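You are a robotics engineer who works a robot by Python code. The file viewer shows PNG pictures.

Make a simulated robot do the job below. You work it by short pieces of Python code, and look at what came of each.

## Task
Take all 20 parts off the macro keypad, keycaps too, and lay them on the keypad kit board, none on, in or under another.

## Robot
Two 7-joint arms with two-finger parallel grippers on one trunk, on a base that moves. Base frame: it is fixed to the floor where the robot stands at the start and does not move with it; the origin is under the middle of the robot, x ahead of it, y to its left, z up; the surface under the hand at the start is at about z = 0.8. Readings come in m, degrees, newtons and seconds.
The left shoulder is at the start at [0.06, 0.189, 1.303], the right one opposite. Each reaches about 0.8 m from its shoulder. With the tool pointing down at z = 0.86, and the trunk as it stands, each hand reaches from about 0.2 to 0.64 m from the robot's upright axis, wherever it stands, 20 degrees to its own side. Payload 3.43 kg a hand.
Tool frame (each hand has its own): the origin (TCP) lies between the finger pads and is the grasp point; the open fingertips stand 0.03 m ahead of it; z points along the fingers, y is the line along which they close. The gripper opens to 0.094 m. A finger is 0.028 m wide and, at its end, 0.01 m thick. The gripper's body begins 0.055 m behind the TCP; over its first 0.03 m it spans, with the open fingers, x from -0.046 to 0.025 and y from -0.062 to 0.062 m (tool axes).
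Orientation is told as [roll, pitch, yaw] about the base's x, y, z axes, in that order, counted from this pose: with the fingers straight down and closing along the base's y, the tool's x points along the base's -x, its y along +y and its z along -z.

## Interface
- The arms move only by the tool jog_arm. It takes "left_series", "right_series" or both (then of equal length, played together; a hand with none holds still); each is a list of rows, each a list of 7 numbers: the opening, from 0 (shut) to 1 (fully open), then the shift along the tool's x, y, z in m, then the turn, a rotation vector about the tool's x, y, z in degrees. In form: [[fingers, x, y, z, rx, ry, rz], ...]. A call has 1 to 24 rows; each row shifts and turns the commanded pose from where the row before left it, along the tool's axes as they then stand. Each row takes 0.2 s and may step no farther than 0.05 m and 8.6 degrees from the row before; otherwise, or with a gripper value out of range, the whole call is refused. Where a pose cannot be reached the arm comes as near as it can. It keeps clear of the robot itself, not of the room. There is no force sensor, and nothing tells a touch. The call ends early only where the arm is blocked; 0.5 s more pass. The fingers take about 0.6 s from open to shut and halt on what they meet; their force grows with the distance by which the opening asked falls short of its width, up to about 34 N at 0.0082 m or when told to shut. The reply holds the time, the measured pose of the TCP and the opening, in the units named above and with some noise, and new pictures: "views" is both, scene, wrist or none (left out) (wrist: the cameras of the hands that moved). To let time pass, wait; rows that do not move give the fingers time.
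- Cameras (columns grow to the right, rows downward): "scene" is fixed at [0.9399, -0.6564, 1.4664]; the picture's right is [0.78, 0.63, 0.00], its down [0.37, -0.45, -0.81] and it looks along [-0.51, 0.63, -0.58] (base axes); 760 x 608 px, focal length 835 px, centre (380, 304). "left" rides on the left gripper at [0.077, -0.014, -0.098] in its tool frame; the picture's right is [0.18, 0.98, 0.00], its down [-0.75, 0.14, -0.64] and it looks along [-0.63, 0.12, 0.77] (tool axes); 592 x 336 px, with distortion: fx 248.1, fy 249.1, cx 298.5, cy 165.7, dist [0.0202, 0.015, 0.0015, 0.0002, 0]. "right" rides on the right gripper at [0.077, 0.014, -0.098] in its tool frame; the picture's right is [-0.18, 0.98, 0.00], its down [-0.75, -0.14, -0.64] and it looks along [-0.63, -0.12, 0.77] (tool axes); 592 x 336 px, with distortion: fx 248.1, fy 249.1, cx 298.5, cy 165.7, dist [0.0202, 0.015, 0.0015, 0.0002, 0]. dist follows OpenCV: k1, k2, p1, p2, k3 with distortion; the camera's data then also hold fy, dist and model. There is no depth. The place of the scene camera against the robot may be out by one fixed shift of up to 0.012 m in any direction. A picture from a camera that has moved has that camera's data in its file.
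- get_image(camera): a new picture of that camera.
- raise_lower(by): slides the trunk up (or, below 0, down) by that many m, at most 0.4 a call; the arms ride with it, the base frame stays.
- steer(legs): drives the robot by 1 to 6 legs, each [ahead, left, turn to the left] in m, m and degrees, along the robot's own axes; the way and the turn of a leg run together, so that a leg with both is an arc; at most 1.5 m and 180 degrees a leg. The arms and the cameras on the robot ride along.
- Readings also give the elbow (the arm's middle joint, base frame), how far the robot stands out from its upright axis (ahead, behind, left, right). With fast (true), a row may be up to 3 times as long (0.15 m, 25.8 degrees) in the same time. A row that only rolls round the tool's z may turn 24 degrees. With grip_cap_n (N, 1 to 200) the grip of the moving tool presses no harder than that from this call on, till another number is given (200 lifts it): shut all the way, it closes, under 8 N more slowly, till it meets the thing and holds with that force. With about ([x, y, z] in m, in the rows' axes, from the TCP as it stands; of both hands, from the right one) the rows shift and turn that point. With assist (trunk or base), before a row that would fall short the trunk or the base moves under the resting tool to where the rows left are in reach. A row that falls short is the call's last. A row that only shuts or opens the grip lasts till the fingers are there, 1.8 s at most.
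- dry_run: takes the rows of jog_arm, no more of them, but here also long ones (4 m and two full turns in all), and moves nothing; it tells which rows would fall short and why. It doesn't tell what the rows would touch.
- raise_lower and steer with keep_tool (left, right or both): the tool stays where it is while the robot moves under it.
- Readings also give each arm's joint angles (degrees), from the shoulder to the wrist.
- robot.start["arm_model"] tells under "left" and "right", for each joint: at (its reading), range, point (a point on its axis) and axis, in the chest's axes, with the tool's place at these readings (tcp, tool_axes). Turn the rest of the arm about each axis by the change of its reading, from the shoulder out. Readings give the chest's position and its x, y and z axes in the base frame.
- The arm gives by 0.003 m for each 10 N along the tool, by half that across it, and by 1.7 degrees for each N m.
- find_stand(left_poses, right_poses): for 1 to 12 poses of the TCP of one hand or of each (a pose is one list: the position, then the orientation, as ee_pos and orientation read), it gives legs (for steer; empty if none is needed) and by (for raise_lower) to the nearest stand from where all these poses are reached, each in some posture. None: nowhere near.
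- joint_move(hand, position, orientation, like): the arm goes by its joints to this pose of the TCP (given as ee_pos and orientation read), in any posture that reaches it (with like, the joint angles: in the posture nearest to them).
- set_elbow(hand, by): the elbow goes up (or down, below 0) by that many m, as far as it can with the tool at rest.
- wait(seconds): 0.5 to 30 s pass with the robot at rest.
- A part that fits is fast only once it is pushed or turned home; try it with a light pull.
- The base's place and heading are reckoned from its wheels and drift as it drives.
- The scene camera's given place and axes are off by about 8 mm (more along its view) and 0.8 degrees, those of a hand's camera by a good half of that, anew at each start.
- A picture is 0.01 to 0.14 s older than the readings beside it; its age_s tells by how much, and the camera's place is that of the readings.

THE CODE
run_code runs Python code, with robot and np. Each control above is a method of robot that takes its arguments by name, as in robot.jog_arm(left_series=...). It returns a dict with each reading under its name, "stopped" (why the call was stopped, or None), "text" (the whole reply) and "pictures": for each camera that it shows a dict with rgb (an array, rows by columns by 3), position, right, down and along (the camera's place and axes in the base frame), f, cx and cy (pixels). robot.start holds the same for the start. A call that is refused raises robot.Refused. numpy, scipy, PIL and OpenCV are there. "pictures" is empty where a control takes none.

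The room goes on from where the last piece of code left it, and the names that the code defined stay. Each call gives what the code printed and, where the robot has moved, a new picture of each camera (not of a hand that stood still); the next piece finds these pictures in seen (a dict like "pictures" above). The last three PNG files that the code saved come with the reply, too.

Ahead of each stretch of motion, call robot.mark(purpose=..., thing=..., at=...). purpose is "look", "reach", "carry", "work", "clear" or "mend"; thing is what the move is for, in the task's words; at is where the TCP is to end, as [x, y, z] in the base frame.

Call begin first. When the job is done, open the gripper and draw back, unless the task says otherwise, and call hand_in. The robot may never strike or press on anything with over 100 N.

Request:
begin()

```text
The code runs in /workdir/runs/start0.
time_s: 0.0
left_ee_pos: [0.3981, 0.114, 1.1311]
left_orientation: [0.0, 0.2, 0.1]
left_finger_gap: 0.0942
left_joint angles: [-12.7, 18.5, 21.4, 109.8, 0.0, 30.2, 12.7]
left_elbow: [0.233, 0.1485, 1.5554]
right_ee_pos: [0.3203, -0.142, 1.1393]
right_orientation: [0.0, 0.2, 0.0]
right_finger_gap: 0.0937
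right_joint angles: [-10.3, 7.7, 21.0, 129.0, 0.0, 22.4, 10.3]
right_elbow: [0.1846, -0.1668, 1.5823]
trunk travel left (down, up): [-0.875, 0.115]
robot x, y, heading: [-0.0027, 0.0018, 0.0]
stands out: [0.447, 0.23, 0.267, 0.265]
chest position: [0.0022, -0.0002, 1.3025]
chest axes: [[1.0, 0.0, -0.0012], [0.0, 1.0, 0.0001], [0.0012, -0.0001, 1.0]]
at 0 s; pictures: scene, right, left
```

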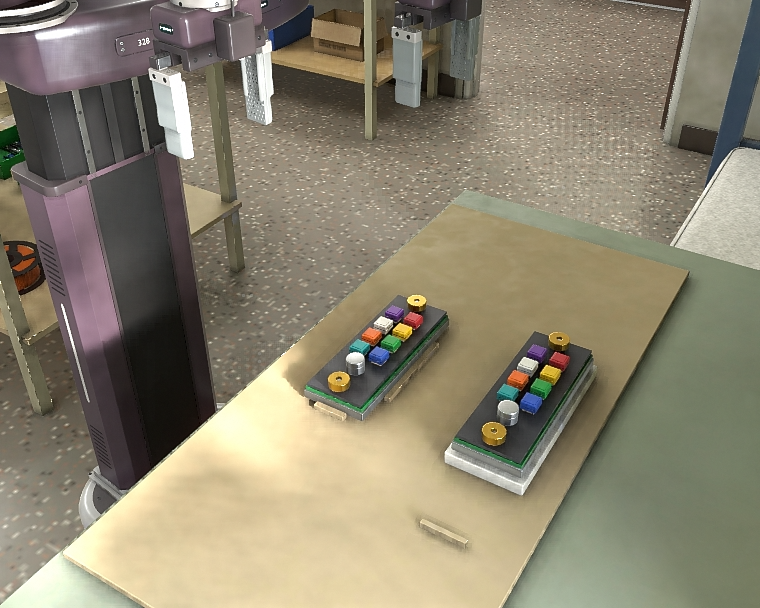

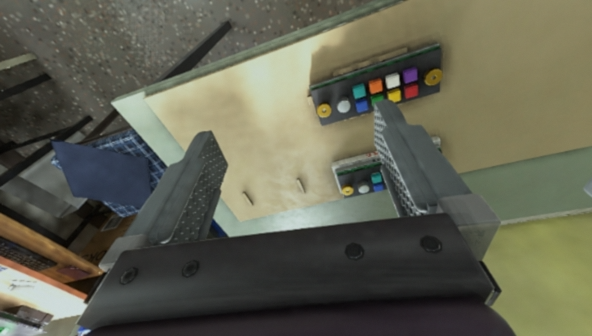

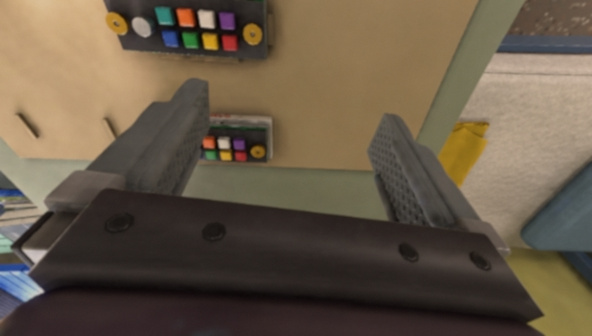

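```python
from PIL import Image
import json
print(robot.start.keys())
print(robot.start['text'])
print(robot.start['arm_model'])
for k,p in robot.start['pictures'].items():
    print(k,{a:b for a,b in p.items() if a!='rgb'})
def crop(img,box,s,name):
    im=Image.fromarray(img).crop(box)
    im=im.resize((int(im.width*s),int(im.height*s)),Image.LANCZOS)
    im.save(name)
sc=robot.start['pictures']['scene']['rgb']
crop(sc,(290,280,470,440),6,'a.png')
crop(sc,(430,320,610,500),6,'b.png')
crop(robot.start['pictures']['right']['rgb'],(220,20,480,230),5,'c.png')
```

```text
dict_keys(['stopped', 'text', 'time_s', 'left_ee_pos', 'left_orientation', 'left_finger_gap', 'left_joint angles', 'left_elbow', 'right_ee_pos', 'right_orientation', 'right_finger_gap', 'right_joint angles', 'right_elbow', 'trunk travel left (down, up)', 'robot x, y, heading', 'stands out', 'chest position', 'chest axes', 'pictures', 'arm_model'])
time_s: 0.0
left_ee_pos: [0.3981, 0.114, 1.1311]
left_orientation: [0.0, 0.2, 0.1]
left_finger_gap: 0.0942
left_joint angles: [-12.7, 18.5, 21.4, 109.8, 0.0, 30.2, 12.7]
left_elbow: [0.233, 0.1485, 1.5554]
right_ee_pos: [0.3203, -0.142, 1.1393]
right_orientation: [0.0, 0.2, 0.0]
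right_finger_gap: 0.0937
right_joint angles: [-10.3, 7.7, 21.0, 129.0, 0.0, 22.4, 10.3]
right_elbow: [0.1846, -0.1668, 1.5823]
trunk travel left (down, up): [-0.875, 0.115]
robot x, y, heading: [-0.0027, 0.0018, 0.0]
stands out: [0.447, 0.23, 0.267, 0.265]
chest position: [0.0022, -0.0002, 1.3025]
chest axes: [[1.0, 0.0, -0.0012], [0.0, 1.0, 0.0001], [0.0012, -0.0001, 1.0]]
{'left': {'at': [-12.66, 18.52, 21.44, 109.8, -0.01, 30.23, 12.67], 'range': [[-129.0, 129.0], [-18.0, 155.0], [-26.0, 95.0], [2.0, 147.0], [-164.0, 164.0], [-115.0, 55.0], [-172.0, 172.0]], 'point': [[0.0585, 0.1889, -0.0995], [0.0584, 0.1889, 0.0005], [0.1074, 0.1779, 0.1511], [0.2327, 0.1497, 0.2506], [0.3045, 0.1336, 0.1934], [0.3951, 0.1133, 0.0346], [0.3952, 0.1133, -0.0354]], 'axis': [[-0.0012, 0.0001, 1.0], [0.2192, 0.9757, 0.0002], [0.2192, 0.9757, 0.0002], [0.2192, 0.9757, 0.0002], [-0.4924, 0.1105, 0.8633], [0.2194, 0.9756, 0.0003], [-0.0014, 0.0, 1.0]], 'slides': [False, False, False, False, False, False, False], 'tcp': [0.3954, 0.1133, -0.1704], 'tool_axes': [[-1.0, 0.0, -0.0014], [0.0, 1.0, 0.0], [0.0014, 0.0, -1.0]]}, 'right': {'at': [-10.29, 7.7, 20.98, 128.95, -0.01, 22.36, 10.29], 'range': [[-129.0, 129.0], [-18.0, 155.0], [-26.0, 95.0], [2.0, 147.0], [-164.0, 164.0], [-115.0, 55.0], [-172.0, 172.0]], 'point': [[0.0585, -0.1887, -0.0995], [0.0584, -0.1887, 0.0005], [0.0791, -0.1849, 0.1578], [0.1839, -0.1658, 0.2806], [0.2479, -0.1542, 0.2138], [0.317, -0.1418, 0.0438], [0.3171, -0.1418, -0.0262]], 'axis': [[0.0012, -0.0001, -1.0], [-0.1786, 0.9839, -0.0003], [-0.1786, 0.9839, -0.0003], [-0.1786, 0.9839, -0.0003], [0.3756, 0.0679, -0.9243], [-0.1788, 0.9839, -0.0004], [0.0013, -0.0002, -1.0]], 'slides': [False, False, False, False, False, False, False], 'tcp': [0.3173, -0.1418, -0.1612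], 'tool_axes': [[-1.0, -0.0001, -0.0013], [-0.0001, 1.0, -0.0002], [0.0013, -0.0002, -1.0]]}}
scene {'position': array([ 0.9399, -0.6564,  1.4664]), 'right': array([0.776 , 0.6307, 0.    ]), 'down': array([ 0.3672, -0.4518, -0.813 ]), 'along': array([-0.5128,  0.6309, -0.5822]), 'f': 835.2, 'cx': 380.0, 'cy': 304.0, 'age_s': 0.071}
right {'position': array([ 0.2448, -0.1277,  1.2387]), 'right': array([0.1835, 0.983 , 0.0014]), 'down': array([ 0.7535, -0.1416,  0.642 ]), 'along': array([ 0.6314, -0.1167, -0.7667]), 'f': 248.1, 'cx': 298.5, 'cy': 165.7, 'fy': 249.1, 'dist': array([0.0202, 0.015 , 0.0015, 0.0002, 0.    ]), 'model': 'radial', 'age_s': 0.033}
left {'position': array([0.3226, 0.0979, 1.2276]), 'right': array([-1.846e-01,  9.828e-01, -1.000e-04]), 'down': array([0.7547, 0.1417, 0.6406]), 'along': array([ 0.6296,  0.1182, -0.7678]), 'f': 248.1, 'cx': 298.5, 'cy': 165.7, 'fy': 249.1, 'dist': array([0.0202, 0.015 , 0.0015, 0.0002, 0.    ]), 'model': 'radial', 'age_s': 0.048}
at 0 s; pictures: a.png, b.png, c.png
```

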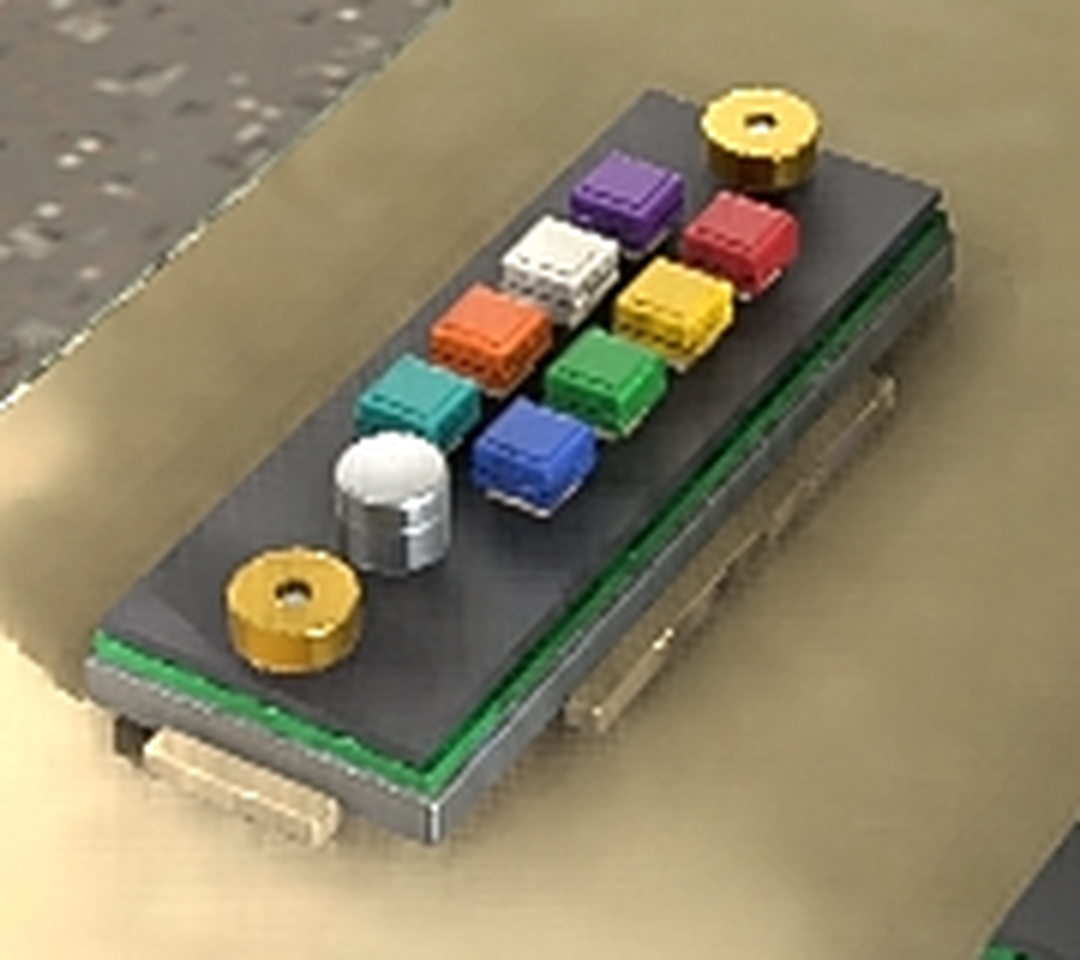

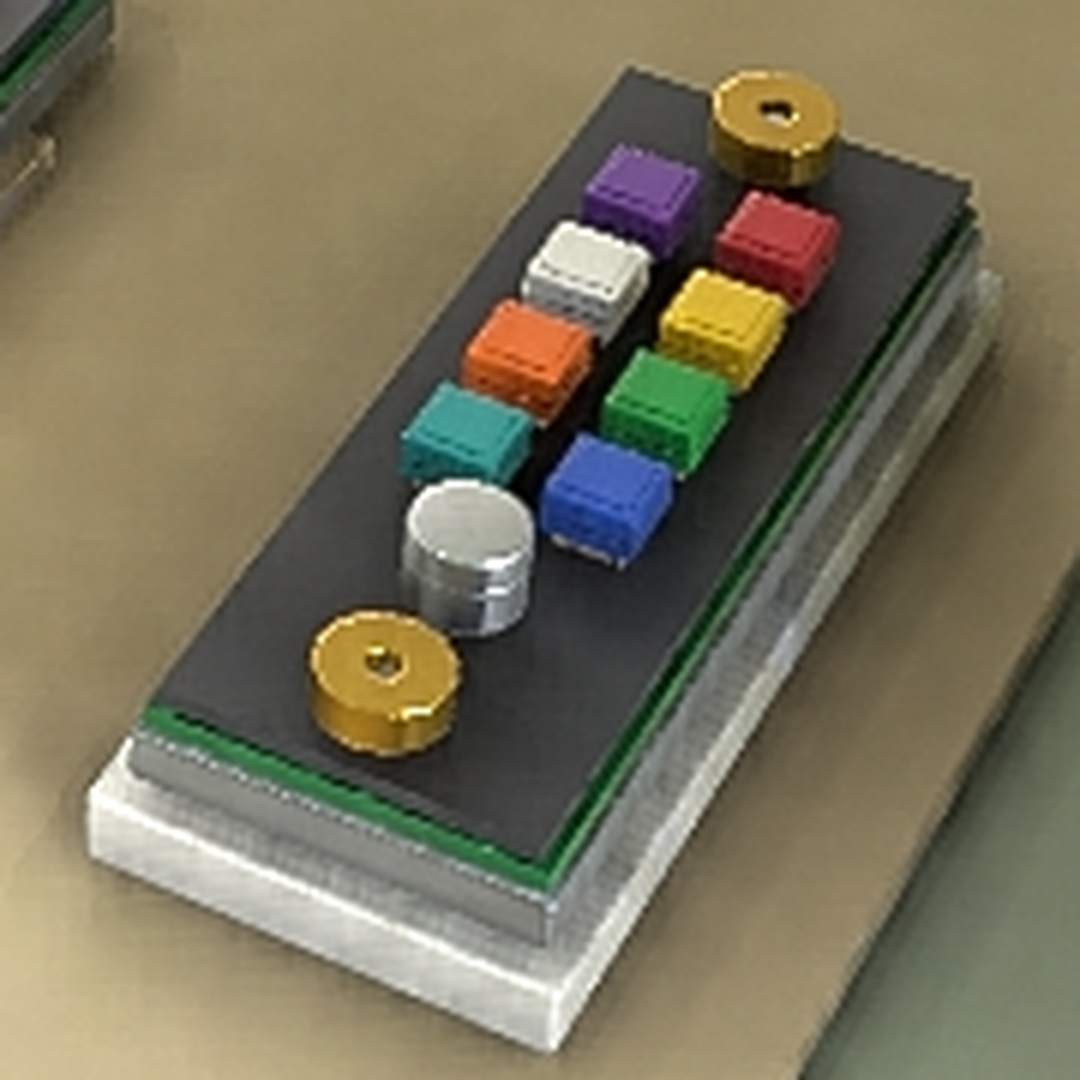

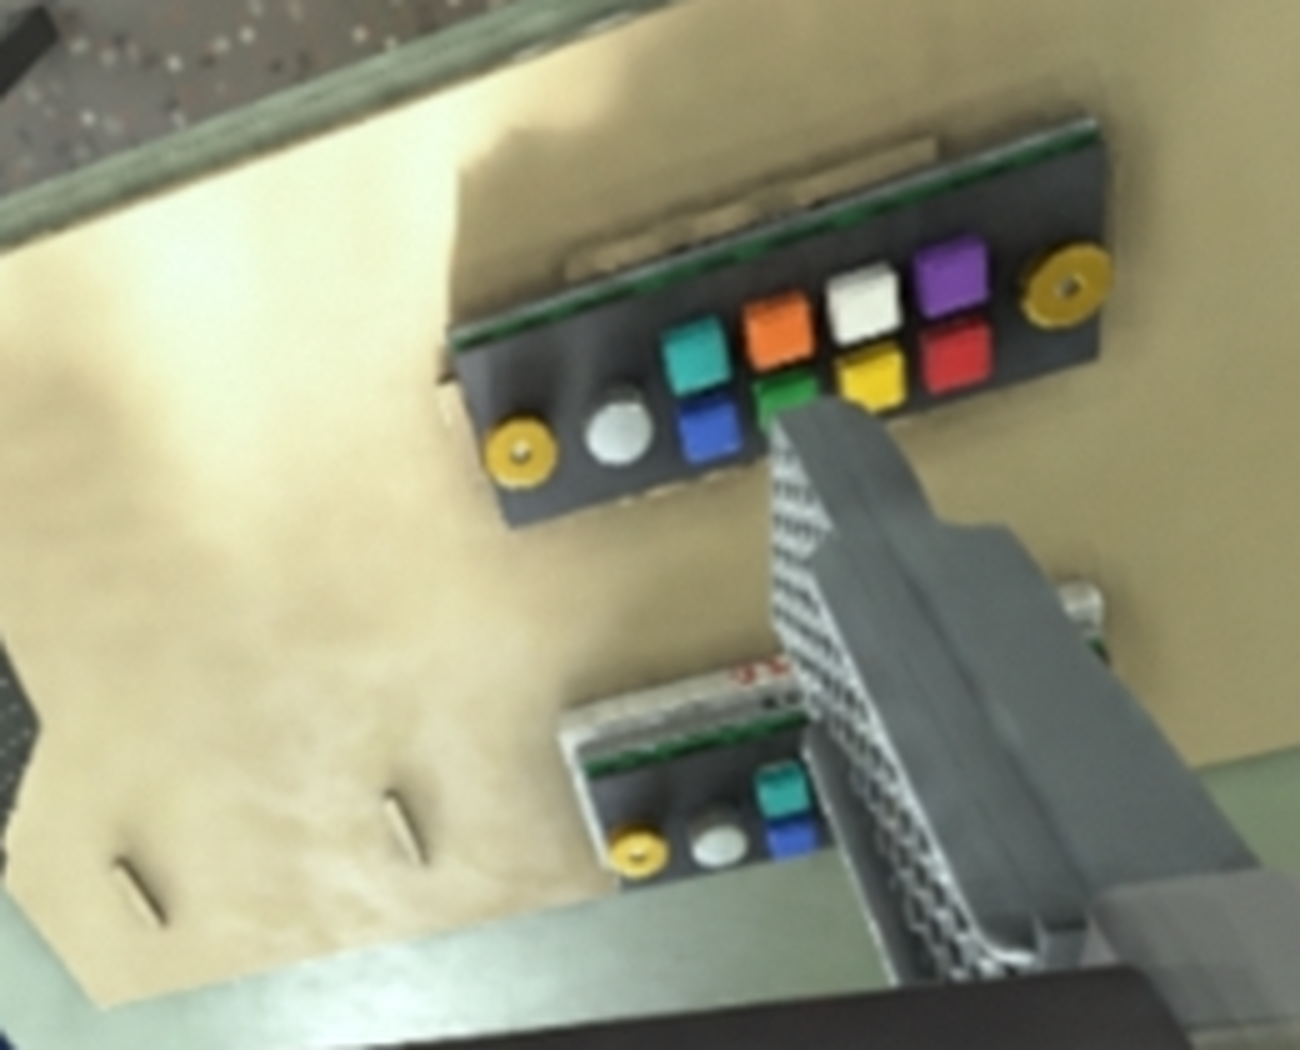

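```python
import cv2
from scipy.spatial.transform import Rotation as Rot
def camR(p): return np.array([p['right'],p['down'],p['along']],float)
def K(p): return np.array([[p['f'],0,p['cx']],[0,p.get('fy',p['f']),p['cy']],[0,0,1.]])
def D(p): return np.array(p.get('dist',np.zeros(5)),float)
def ray(p,uv):
    n=cv2.undistortPoints(np.array(uv,float).reshape(1,1,2),K(p),D(p)).ravel()
    d=camR(p).T@np.array([n[0],n[1],1.]); return np.array(p['position'],float),d/np.linalg.norm(d)
def onz(p,uv,z):
    o,d=ray(p,uv); return o+d*(z-o[2])/d[2]
def proj(p,X):
    X=np.atleast_2d(np.array(X,float)); Xc=(X-p['position'])@camR(p).T
    uv,_=cv2.projectPoints(Xc,np.zeros(3),np.zeros(3),K(p),D(p)); return uv.reshape(-1,2)
def tri(obs):
    A=np.zeros((3,3));b=np.zeros(3)
    for p,uv in obs:
        o,d=ray(p,uv);M=np.eye(3)-np.outer(d,d);A+=M;b+=M@o
    X=np.linalg.solve(A,b)
    return X,[np.round(proj(p,X)[0]-uv,1) for p,uv in obs]
S0=robot.start['pictures']
crop(S0['left']['rgb'],(80,0,300,180),6,'a.png')
A=lambda x,y:(290+x/6-.5,280+y/6-.5)
C=lambda x,y:(220+x/5-.5,20+y/5-.5)
pts={'nutR':(A(293,594),C(520,455)),'nutL':(A(762,122),C(1069,287)),'knob':(A(392,467),C(617,433)),
'teal':(A(415,385),C(697,362)),'orange':(A(489,315),C(779,338)),'white':(A(559,248),C(865,310)),'purple':(A(627,180),C(952,283)),
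'blue':(A(533,430),C(710,435)),'yellow':(A(673,288),C(873,385)),'red':(A(740,220),C(957,360)),
'pl1':(A(93,630),C(460,350)),'pl2':(A(425,765),C(510,528)),'pl3':(A(940,190),C(1098,357)),'pl4':(A(650,90),C(1108,143))}
for k,(a,c) in pts.items():
    X,e=tri([(S0['scene'],a),(S0['right'],c)]); print(k,X.round(4),e)
```

```text
nutR [ 0.4505 -0.1245  0.8476] [array([ 2.6, -1.2]), array([-1.7, -0.8])]
nutL [0.426  0.0522 0.8484] [array([ 1. , -0.9]), array([-1.1, -0.5])]
knob [ 0.4455 -0.0909  0.8543] [array([ 1.8, -1. ]), array([-1.3, -0.6])]
teal [ 0.4278 -0.0631  0.8488] [array([ 1.9, -1.1]), array([-1.4, -0.7])]
orange [ 0.4247 -0.0368  0.849 ] [array([ 1.6, -1. ]), array([-1.3, -0.6])]
white [ 0.4209 -0.0099  0.8486] [array([ 1.4, -0.9]), array([-1.2, -0.6])]
purple [0.4174 0.0164 0.8492] [array([ 1. , -0.7]), array([-0.9, -0.4])]
blue [ 0.4549 -0.0594  0.8488] [array([ 1.8, -1.1]), array([-1.3, -0.7])]
yellow [ 0.4474 -0.0057  0.8484] [array([ 1.3, -1. ]), array([-1.1, -0.5])]
red [0.4439 0.0208 0.8486] [array([ 1. , -0.8]), array([-0.9, -0.4])]
pl1 [ 0.4155 -0.1411  0.8311] [array([ 4. , -1.5]), array([-2.6, -1.3])]
pl2 [ 0.4886 -0.1314  0.831 ] [array([ 2.5, -1.2]), array([-1.5, -0.8])]
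pl3 [0.4591 0.0721 0.8344] [array([ 1. , -0.9]), array([-1. , -0.4])]
pl4 [0.3888 0.0617 0.8355] [array([ 1.3, -1. ]), array([-1.4, -0.6])]
at 0 s; pictures: a.png
```

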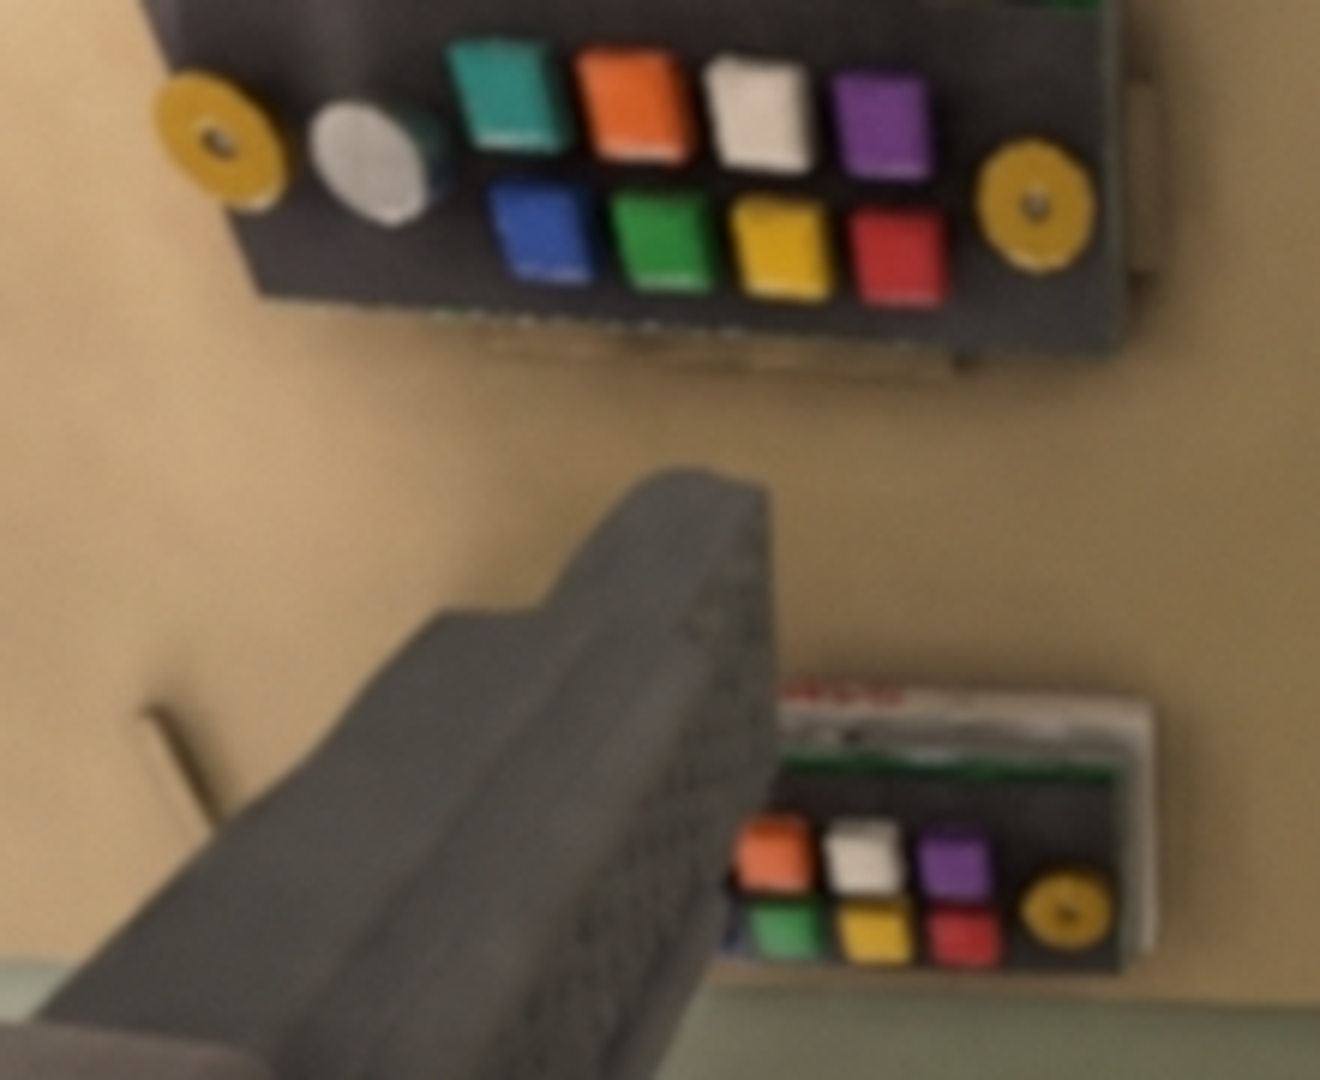

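```python
def grab(cam,n=6):
    ps=[]
    for i in range(n):
        r=robot.get_image(camera=cam); ps.append(r['pictures'][cam])
    p=dict(ps[-1]); p['rgb']=np.mean([q['rgb'].astype(float) for q in ps],0).round().astype(np.uint8)
    for k in ['position','right','down','along']: p[k]=np.mean([q[k] for q in ps],0)
    p['all']=ps
    return p,r
sc0,r=grab('scene'); print(r['text'])
R0,r=grab('right'); L0,r=grab('left')
for q in R0['all']: print(q['position'],q['along'])
crop(sc0['rgb'],(130,0,490,180),4,'a.png')
crop(sc0['rgb'],(320,290,440,400),10,'b.png')
crop(R0['rgb'],(0,0,592,336),2.5,'c.png')
for n,uv in {'c1':(63,553),'c2':(452,204),'c3':(689,270),'e':(502,606),'rail_a':(421,521),'rail_b':(468,542)}.items(): print(n,onz(sc0,uv,0.806).round(3))
for n,uv in {'rail1a':C(390,795),'rail1b':C(425,860),'rail2a':C(120,860),'rail2b':C(163,925),'c':C(105,1005),'c1':(145,97)}.items(): print(n,onz(R0,uv,0.806).round(3))
```

```text
taken
[ 0.2448 -0.1277  1.2387] [ 0.6314 -0.1167 -0.7667]
[ 0.2448 -0.1277  1.2387] [ 0.6314 -0.1167 -0.7667]
[ 0.2448 -0.1277  1.2387] [ 0.6314 -0.1167 -0.7667]
[ 0.2448 -0.1277  1.2387] [ 0.6314 -0.1167 -0.7667]
[ 0.2448 -0.1277  1.2387] [ 0.6314 -0.1167 -0.7667]
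[ 0.2448 -0.1277  1.2387] [ 0.6314 -0.1167 -0.7667]
c1 [ 0.381 -0.451  0.806]
c2 [0.273 0.351 0.806]
c3 [0.65  0.405 0.806]
e [ 0.739 -0.235  0.806]
rail_a [ 0.624 -0.203  0.806]
rail_b [ 0.675 -0.195  0.806]
rail1a [ 0.64  -0.203  0.806]
rail1b [ 0.686 -0.194  0.806]
rail2a [ 0.658 -0.343  0.806]
rail2b [ 0.708 -0.337  0.806]
c [ 0.766 -0.388  0.806]
c1 [ 0.388 -0.44   0.806]
at 0 s; pictures: a.png, b.png, c.png
```

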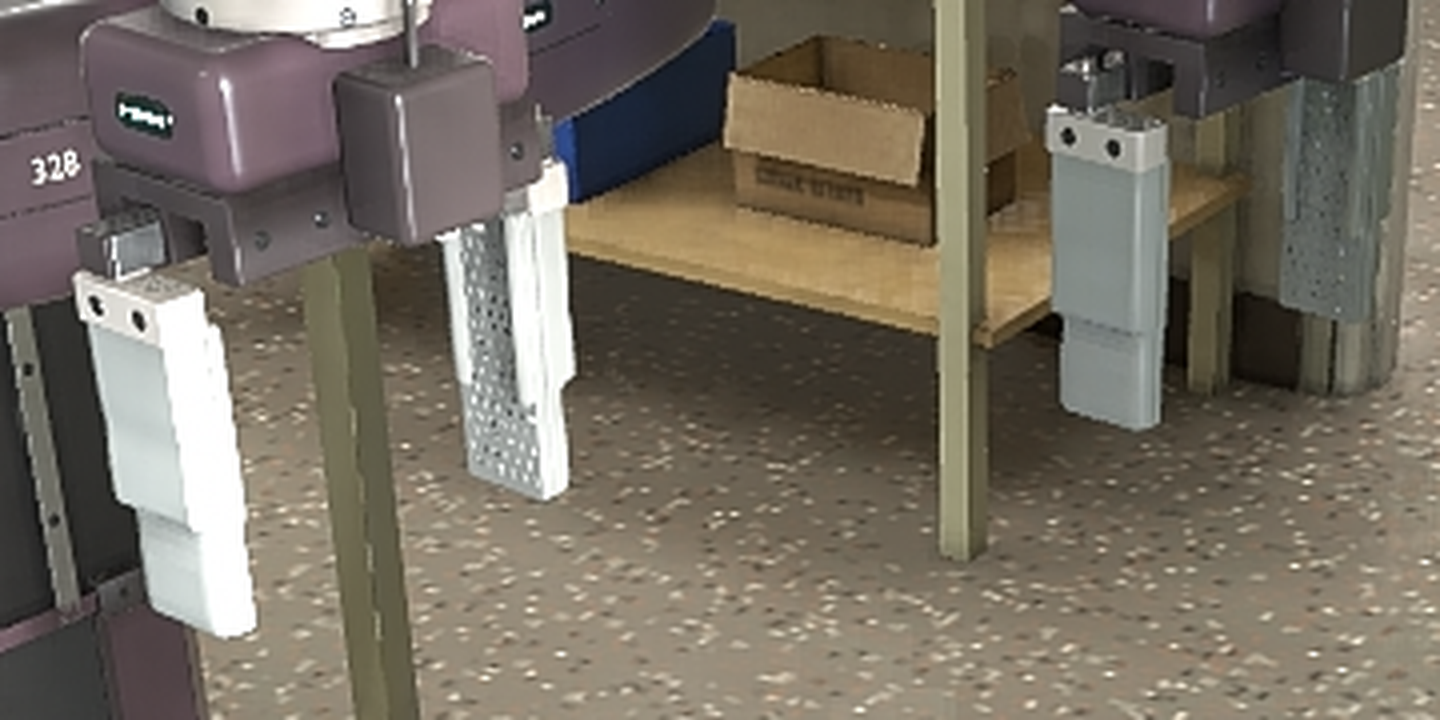

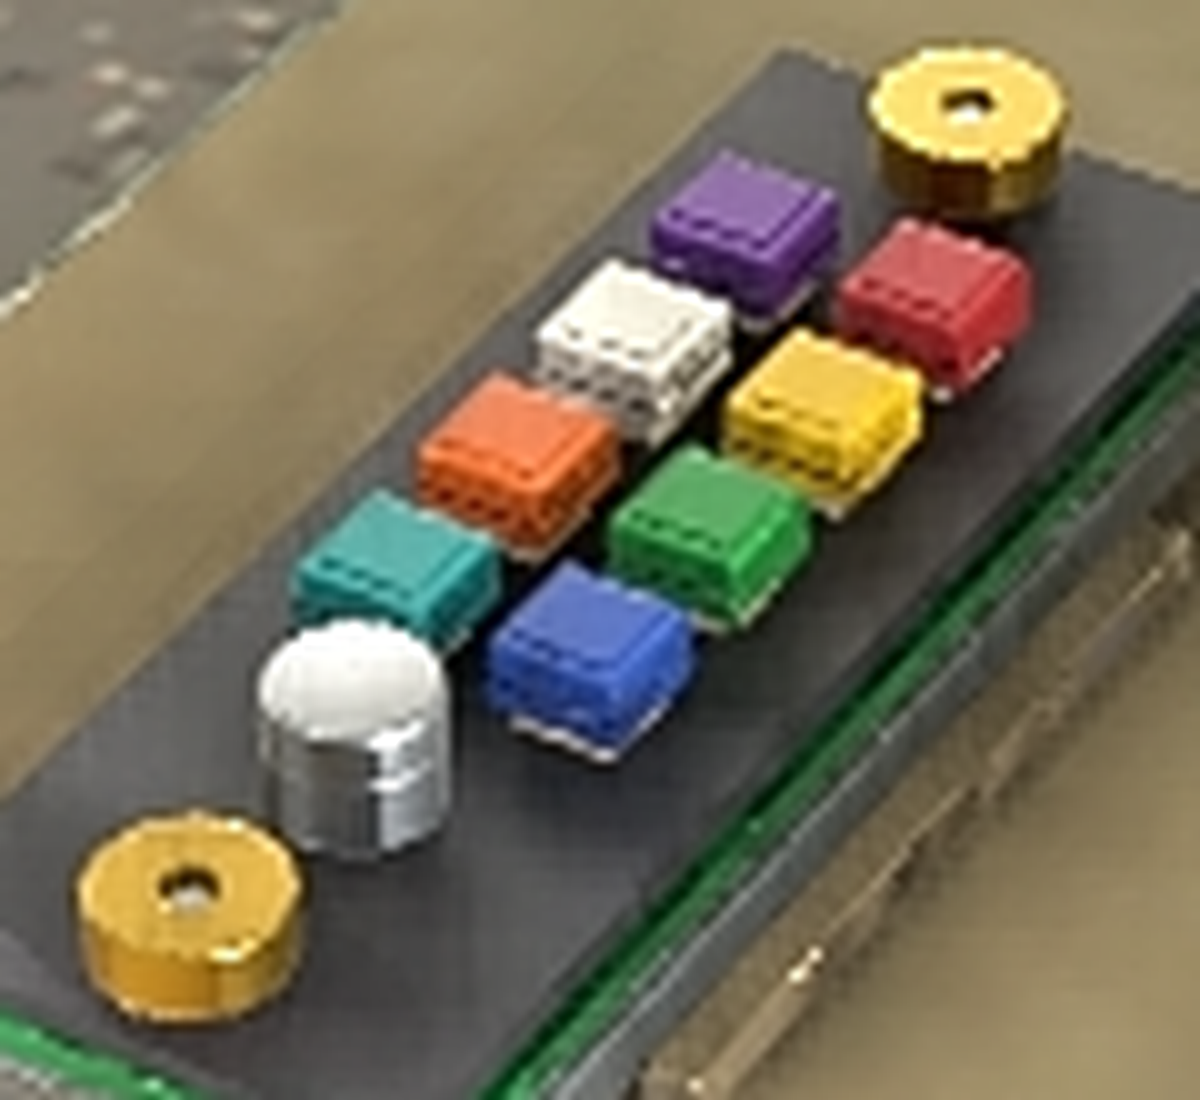

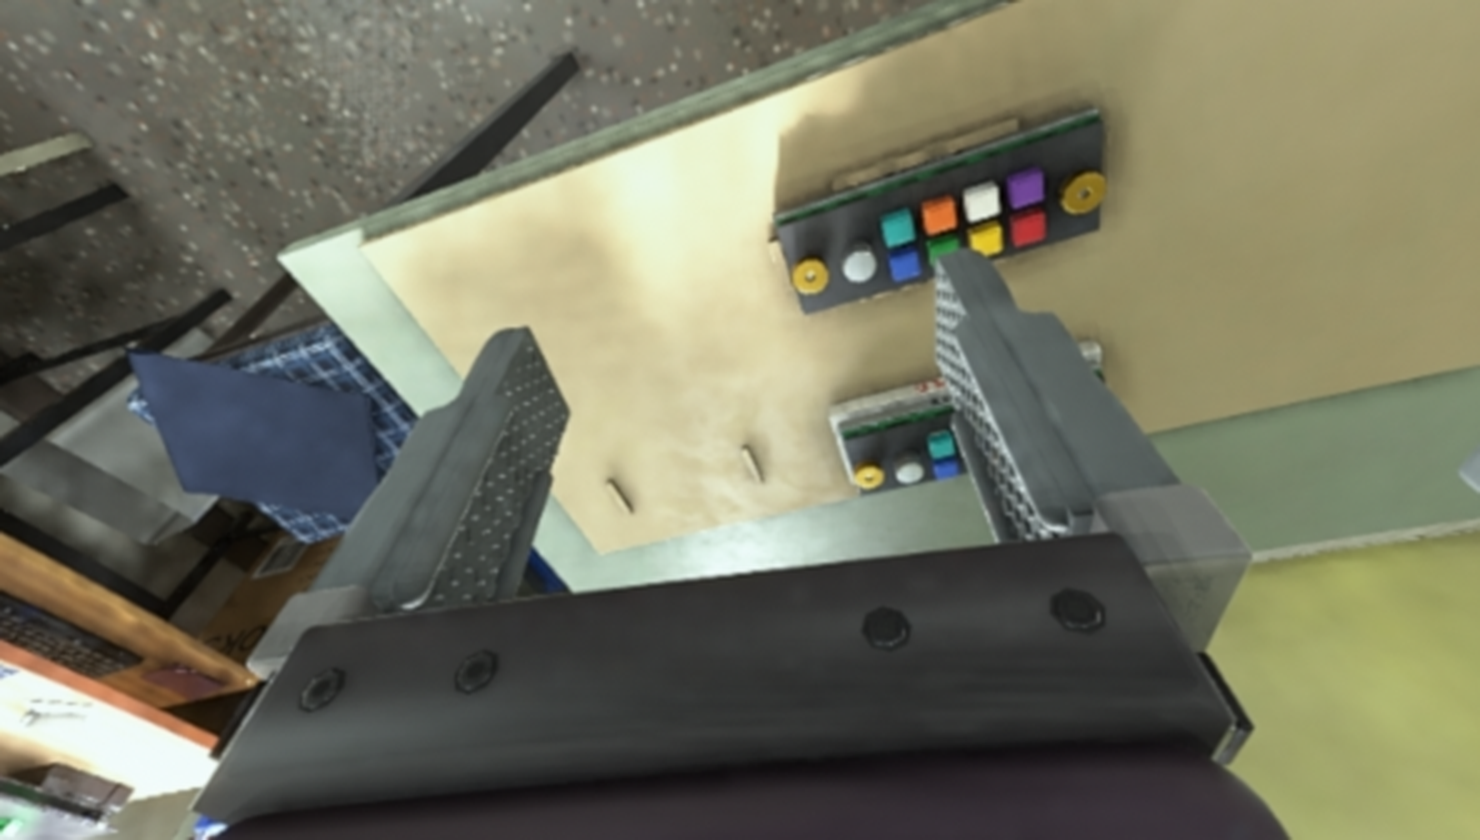

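```python
from scipy.spatial.transform import Slerp
RD=np.diag([-1.,1,-1])
def Rof(o): return Rot.from_euler('xyz',o,degrees=True).as_matrix()@RD
def oof(R): return Rot.from_matrix(R@RD).as_euler('xyz',degrees=True)
def Ryaw(y): return Rof([0,0,y])
GM=0.094
cmd={h:[np.array(robot.start[h+'_ee_pos']),Rof([0,0.08,0]),1.0] for h in ['left','right']}
LOG=[]
def rows_of(h,poses):
    p,R,g=cmd[h]; rows=[]
    for (q,Q,gg) in poses:
        d=R.T@(np.array(q)-p); rv=Rot.from_matrix(R.T@Q).as_rotvec(degrees=True)
        rows.append([float(np.clip(gg,0,1))]+[float(x) for x in d]+[float(x) for x in rv]); p,R=np.array(q,float),Q
    return rows
def line(a,b,n,ease=False):
    out=[];sl=Slerp([0,1],Rot.from_matrix([a[1],b[1]]))
    for i in range(1,n+1):
        s=i/n
        if ease: s=0.5*s+0.5*(0.5-0.5*np.cos(np.pi*s))
        out.append((np.array(a[0])*(1-s)+np.array(b[0])*s,sl(s).as_matrix(),a[2]*(1-s)+b[2]*s))
    return out
def go(right=None,left=None,views='both',**kw):
    P={h:list(v) for h,v in (('right',right),('left',left)) if v}
    n=max(len(v) for v in P.values())
    for h in P: P[h]+= [P[h][-1]]*(n-len(P[h]))
    args={h+'_series':rows_of(h,P[h]) for h in P}
    r=robot.jog_arm(views=views,**args,**kw)
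    for h in P: cmd[h]=[np.array(P[h][-1][0],float),P[h][-1][1],P[h][-1][2]]
    LOG.append({'r':r,'cmd':{h:[cmd[h][0].copy(),cmd[h][1].copy(),cmd[h][2]] for h in cmd}})
    if r['stopped']: print('STOPPED',r['stopped'],r['text'])
    for h in P: print(len(LOG)-1,h,'t',r['time_s'],'pos',r[h+'_ee_pos'],'err mm',((np.array(r[h+'_ee_pos'])-cmd[h][0])*1e3).round(1),'ori',r[h+'_orientation'],'gap',r[h+'_finger_gap'])
    return r
LOG.append({'r':robot.start,'cmd':{h:[cmd[h][0].copy(),cmd[h][1].copy(),cmd[h][2]] for h in cmd}})
tgt=(np.array([0.4455,-0.0909,0.935]),Ryaw(97.7),0.45)
path=line(cmd['right'],tgt,14)
print(robot.dry_run(right_series=rows_of('right',path+[(np.array([0.4455,-0.0909,0.87]),Ryaw(97.7),0.45)]))['text'])
robot.mark(purpose='reach',thing='knob of the macro keypad',at=[0.4455,-0.0909,0.872])
r=go(right=path[:8]); print(r['text'])
crop(r['pictures']['right']['rgb'],(0,0,592,336),2.5,'c.png')
```

```text
every row is in reach
1 right t 2.7 pos [0.3915, -0.1119, 1.0226] err mm [-0.3  0.9  0. ] ori [0.2, 0.3, 55.7] gap 0.0651
time_s: 2.7
left_ee_pos: [0.3981, 0.1142, 1.1312]
left_orientation: [0.0, 0.2, 0.1]
left_finger_gap: 0.0942
left_joint angles: [-12.7, 18.4, 21.4, 109.9, 0.0, 30.3, 12.7]
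left_elbow: [0.2343, 0.1516, 1.5537]
right_ee_pos: [0.3915, -0.1119, 1.0226]
right_orientation: [0.2, 0.3, 55.7]
right_finger_gap: 0.0651
right_joint angles: [-13.1, 33.9, 25.8, 107.1, -0.2, 13.5, -42.5]
right_elbow: [0.299, -0.1362, 1.4863]
right joints allow a turn about the tool's z of: [210.0, -130.0]
trunk travel left (down, up): [-0.875, 0.115]
robot x, y, heading: [-0.0027, 0.0018, 0.0]
stands out: [0.448, 0.23, 0.267, 0.267]
chest position: [0.001, 0.0004, 1.3024]
chest axes: [[1.0, 0.0, -0.0018], [0.0, 1.0, -0.0001], [0.0018, 0.0001, 1.0]]
at 3 s; pictures: scene, right, c.png
```

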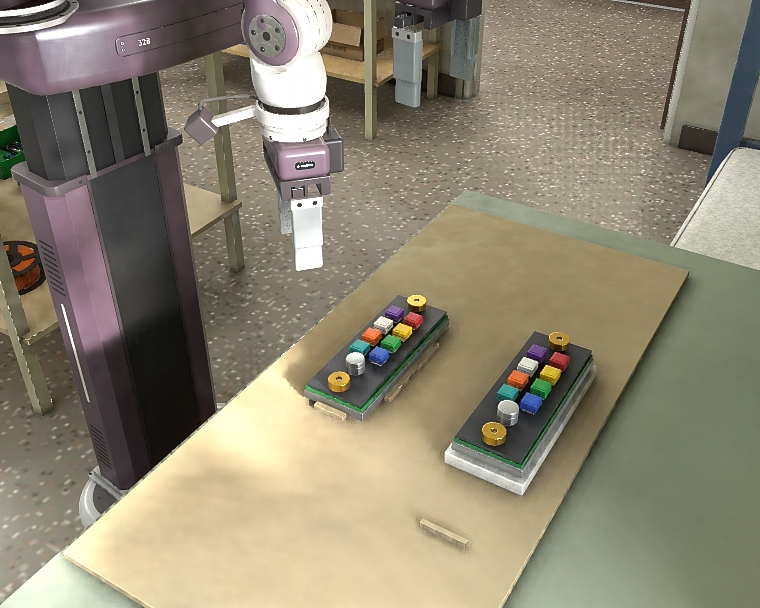

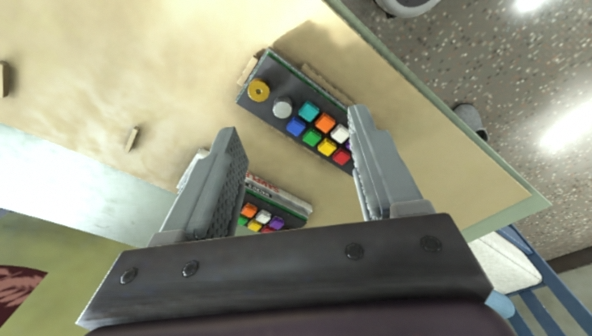

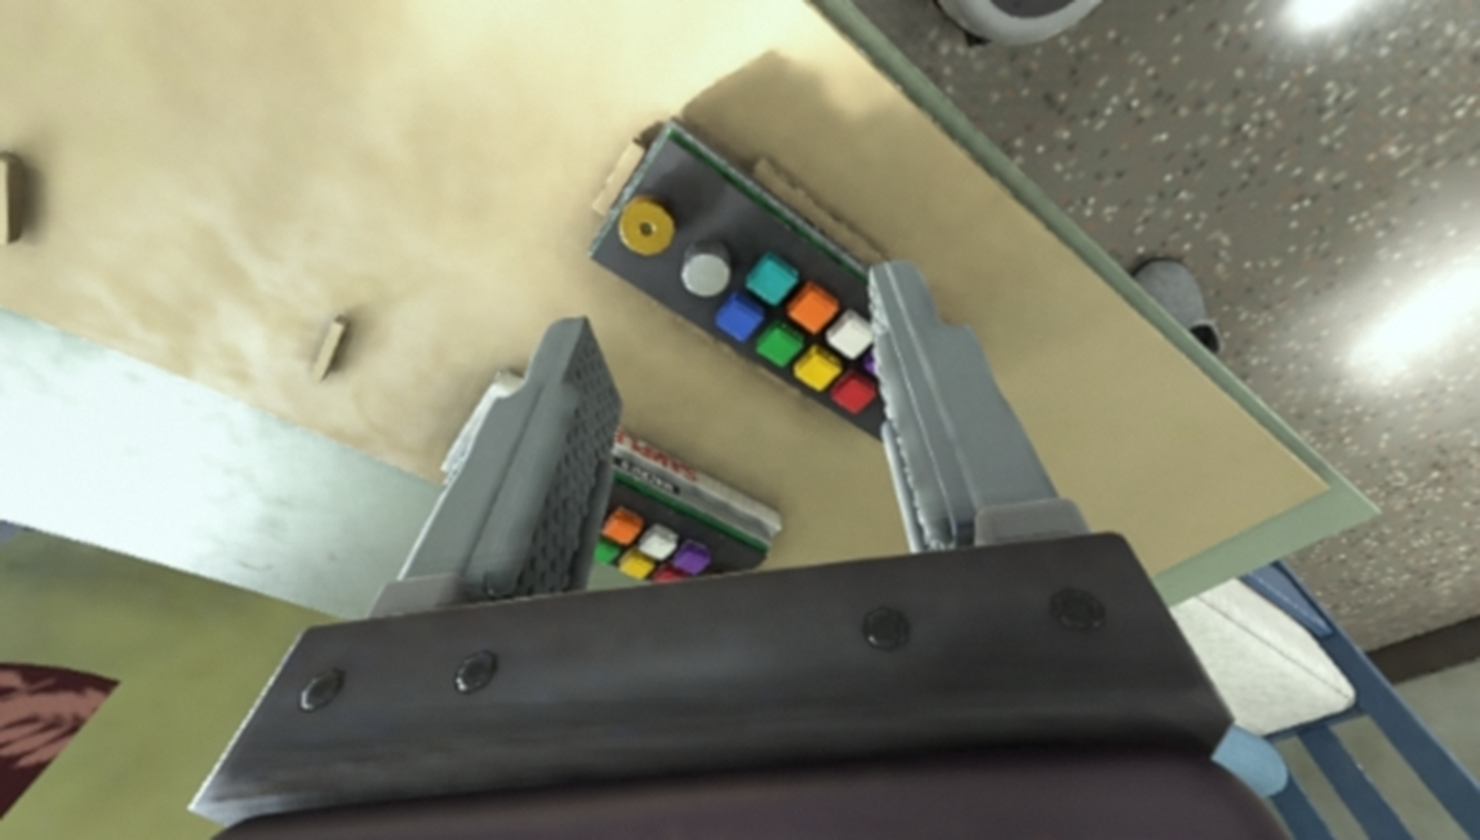

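```python
r=go(right=path[8:])
crop(r['pictures']['right']['rgb'],(170,20,430,240),5,'c.png')
crop(r['pictures']['scene']['rgb'],(280,240,470,430),6,'a.png')
```

```text
2 right t 4.4 pos [0.4431, -0.0901, 0.935] err mm [-2.4  0.8  0. ] ori [-0.1, 0.1, 97.9] gap 0.0419
at 4 s; pictures: scene, right, c.png, a.png
```

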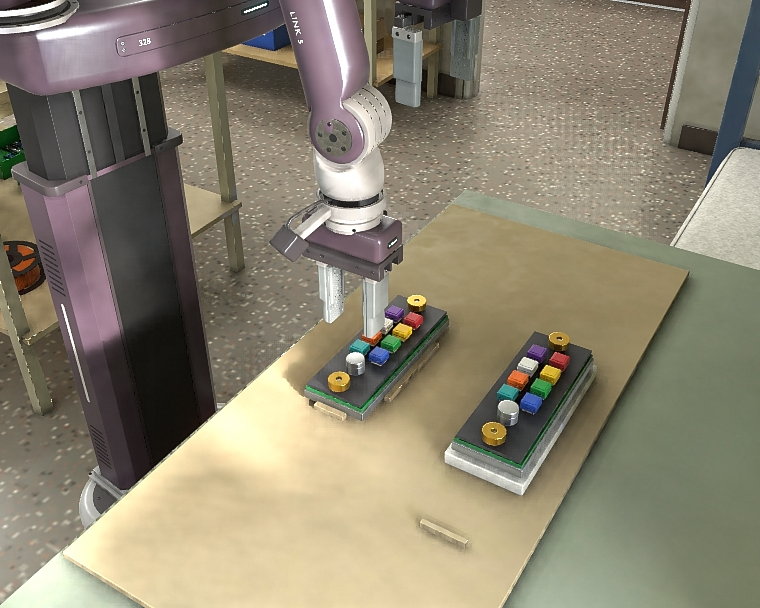

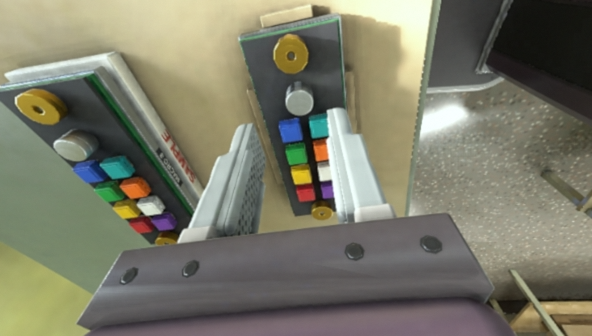

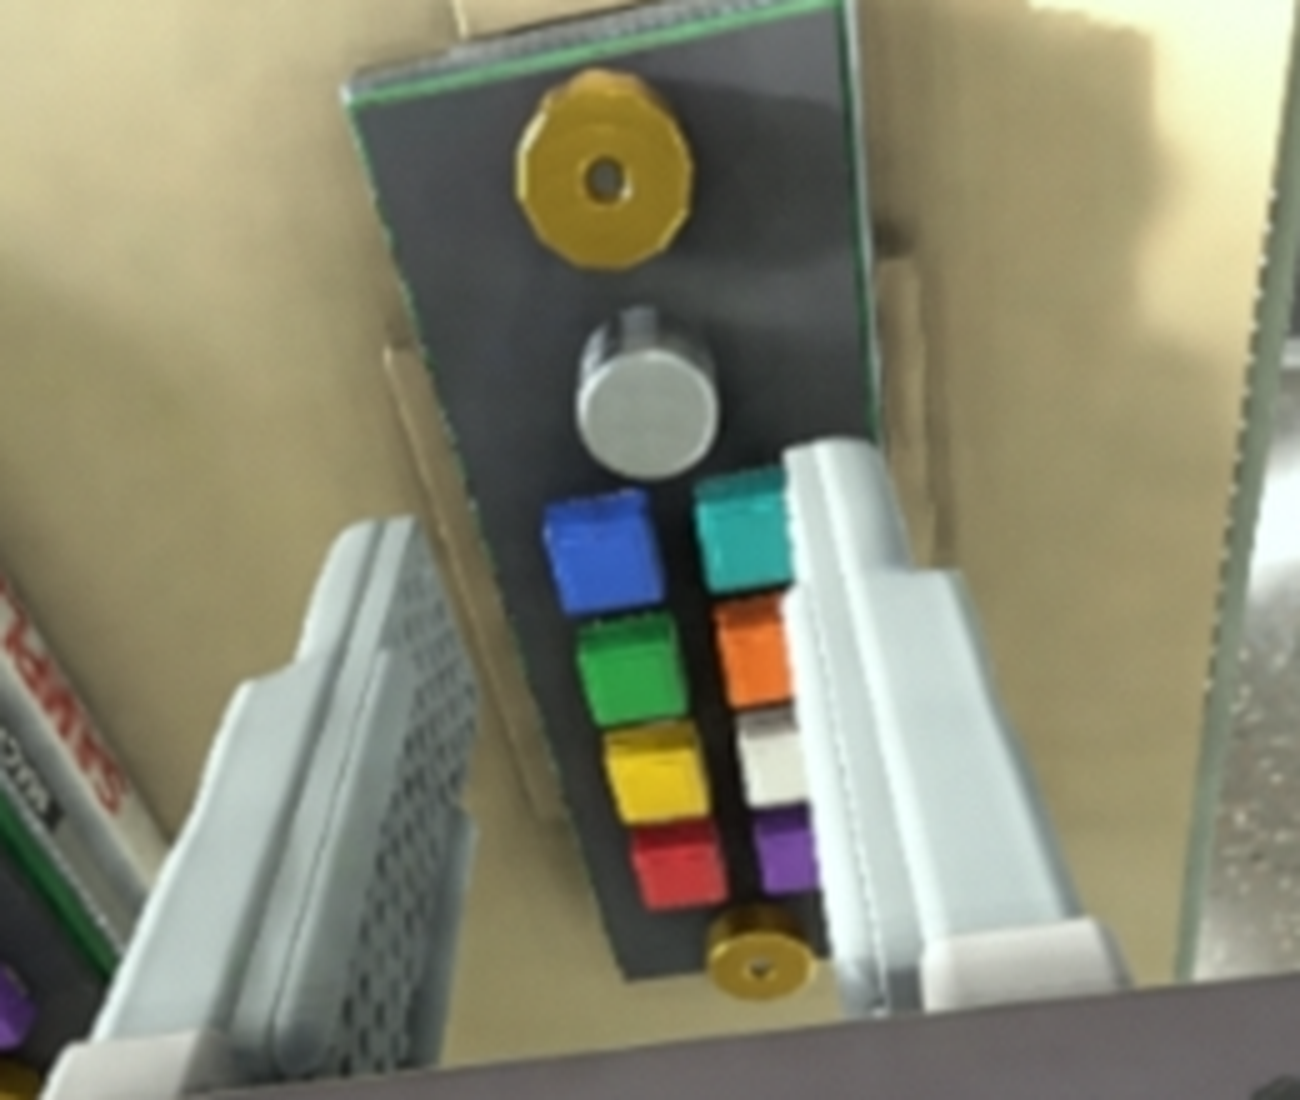

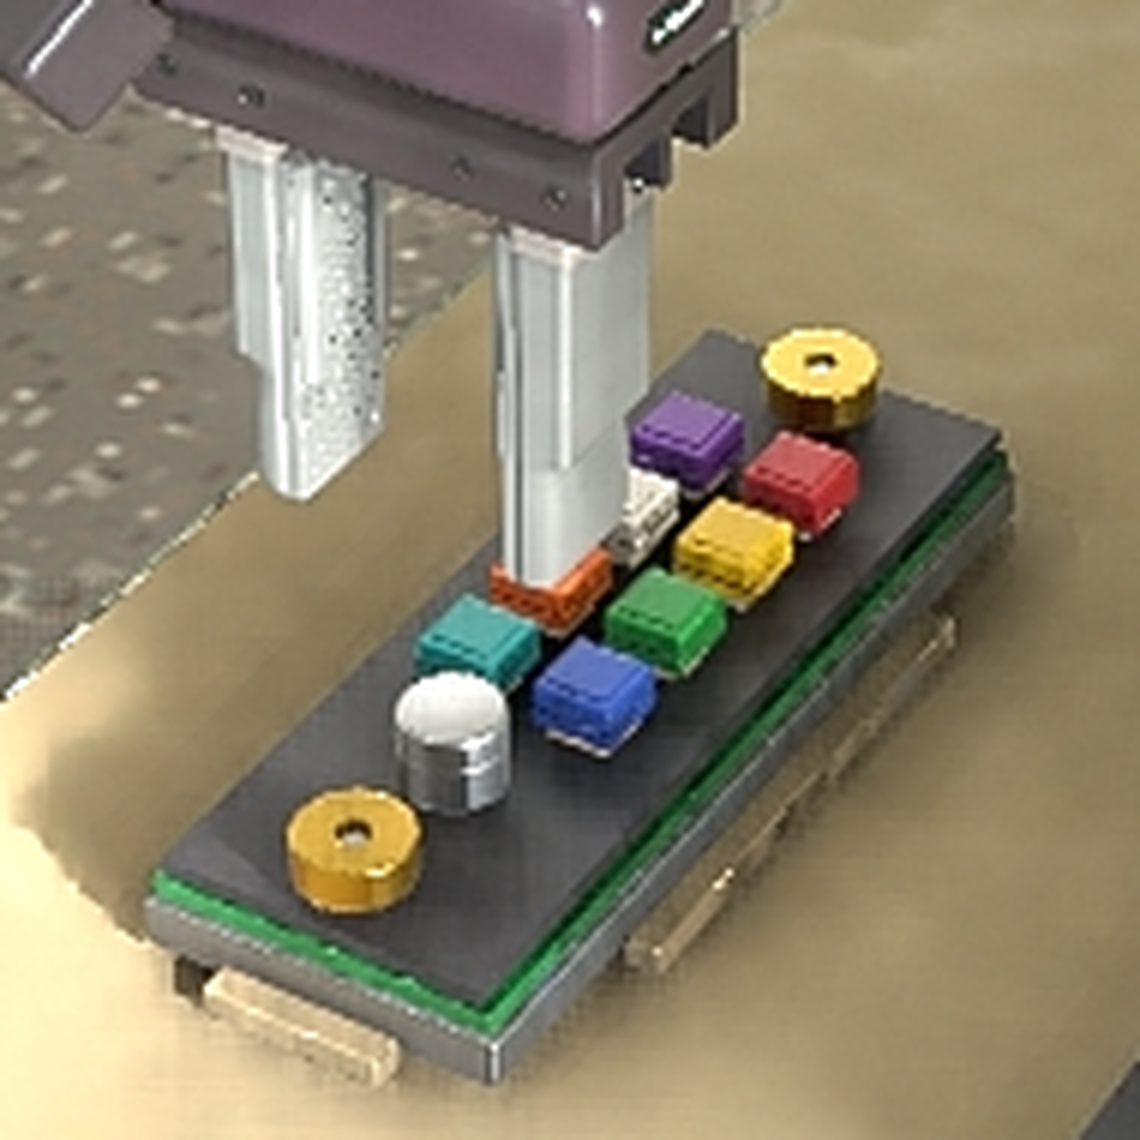

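```python
for i,L in enumerate(LOG):
    r=L['r']
    for h in ['right','left']:
        if h in r['pictures']:
            p=r['pictures'][h]; R=Rof(r[h+'_orientation']); t=np.array(r[h+'_ee_pos'])
            print(i,h,(R.T@(p['position']-t)).round(4),(camR(p)@R).round(4).tolist())
print(LOG[-1]['r']['text'])
r=robot.get_image(camera='right');print(r.keys(), r['pictures']['right']['position'],LOG[-1]['r']['pictures']['right']['position'], np.abs(r['pictures']['right']['rgb'].astype(int)-LOG[-1]['r']['pictures']['right']['rgb']).mean())
crop(LOG[2]['r']['pictures']['right']['rgb'],(230,90,360,190),10,'c.png')
crop(LOG[1]['r']['pictures']['right']['rgb'],(210,40,380,180),8,'a.png')
```

```text
0 right [ 0.0758  0.0143 -0.0991] [[-0.1835, 0.983, -0.002], [-0.7513, -0.1416, -0.6446], [-0.6341, -0.1167, 0.7645]]
0 left [ 0.0759 -0.016  -0.0962] [[0.1829, 0.9831, 0.0007], [-0.7527, 0.1404, -0.6432], [-0.6325, 0.1171, 0.7656]]
1 right [ 0.0755  0.0128 -0.1   ] [[-0.1837, 0.983, 0.0005], [-0.7532, -0.1403, -0.6427], [-0.6317, -0.1185, 0.7661]]
2 right [ 0.0785  0.0112 -0.0987] [[-0.1821, 0.9833, -0.0009], [-0.7544, -0.1403, -0.6413], [-0.6307, -0.116, 0.7673]]
time_s: 4.4
left_ee_pos: [0.3979, 0.1144, 1.1313]
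left_orientation: [0.0, 0.2, 0.1]
left_finger_gap: 0.0942
left_joint angles: [-12.7, 18.3, 21.5, 110.0, 0.0, 30.2, 12.7]
left_elbow: [0.2341, 0.1496, 1.5536]
right_ee_pos: [0.4431, -0.0901, 0.935]
right_orientation: [-0.1, 0.1, 97.9]
right_finger_gap: 0.0419
right_joint angles: [-14.5, 54.2, 23.8, 87.1, -0.5, 14.7, -83.0]
right_elbow: [0.3424, -0.1165, 1.3938]
right joints allow a turn about the tool's z of: [250.0, -90.0]
trunk travel left (down, up): [-0.875, 0.115]
robot x, y, heading: [-0.0027, 0.0018, 0.0]
stands out: [0.495, 0.23, 0.267, 0.268]
chest position: [0.0013, 0.0006, 1.3024]
chest axes: [[1.0, 0.0, -0.002], [0.0, 1.0, -0.0002], [0.002, 0.0002, 1.0]]
dict_keys(['stopped', 'text', 'taken', 'pictures']) [ 0.4426 -0.1692  1.0338] [ 0.4426 -0.1692  1.0338] 2.6230192245817245
at 4 s; pictures: c.png, a.png
```

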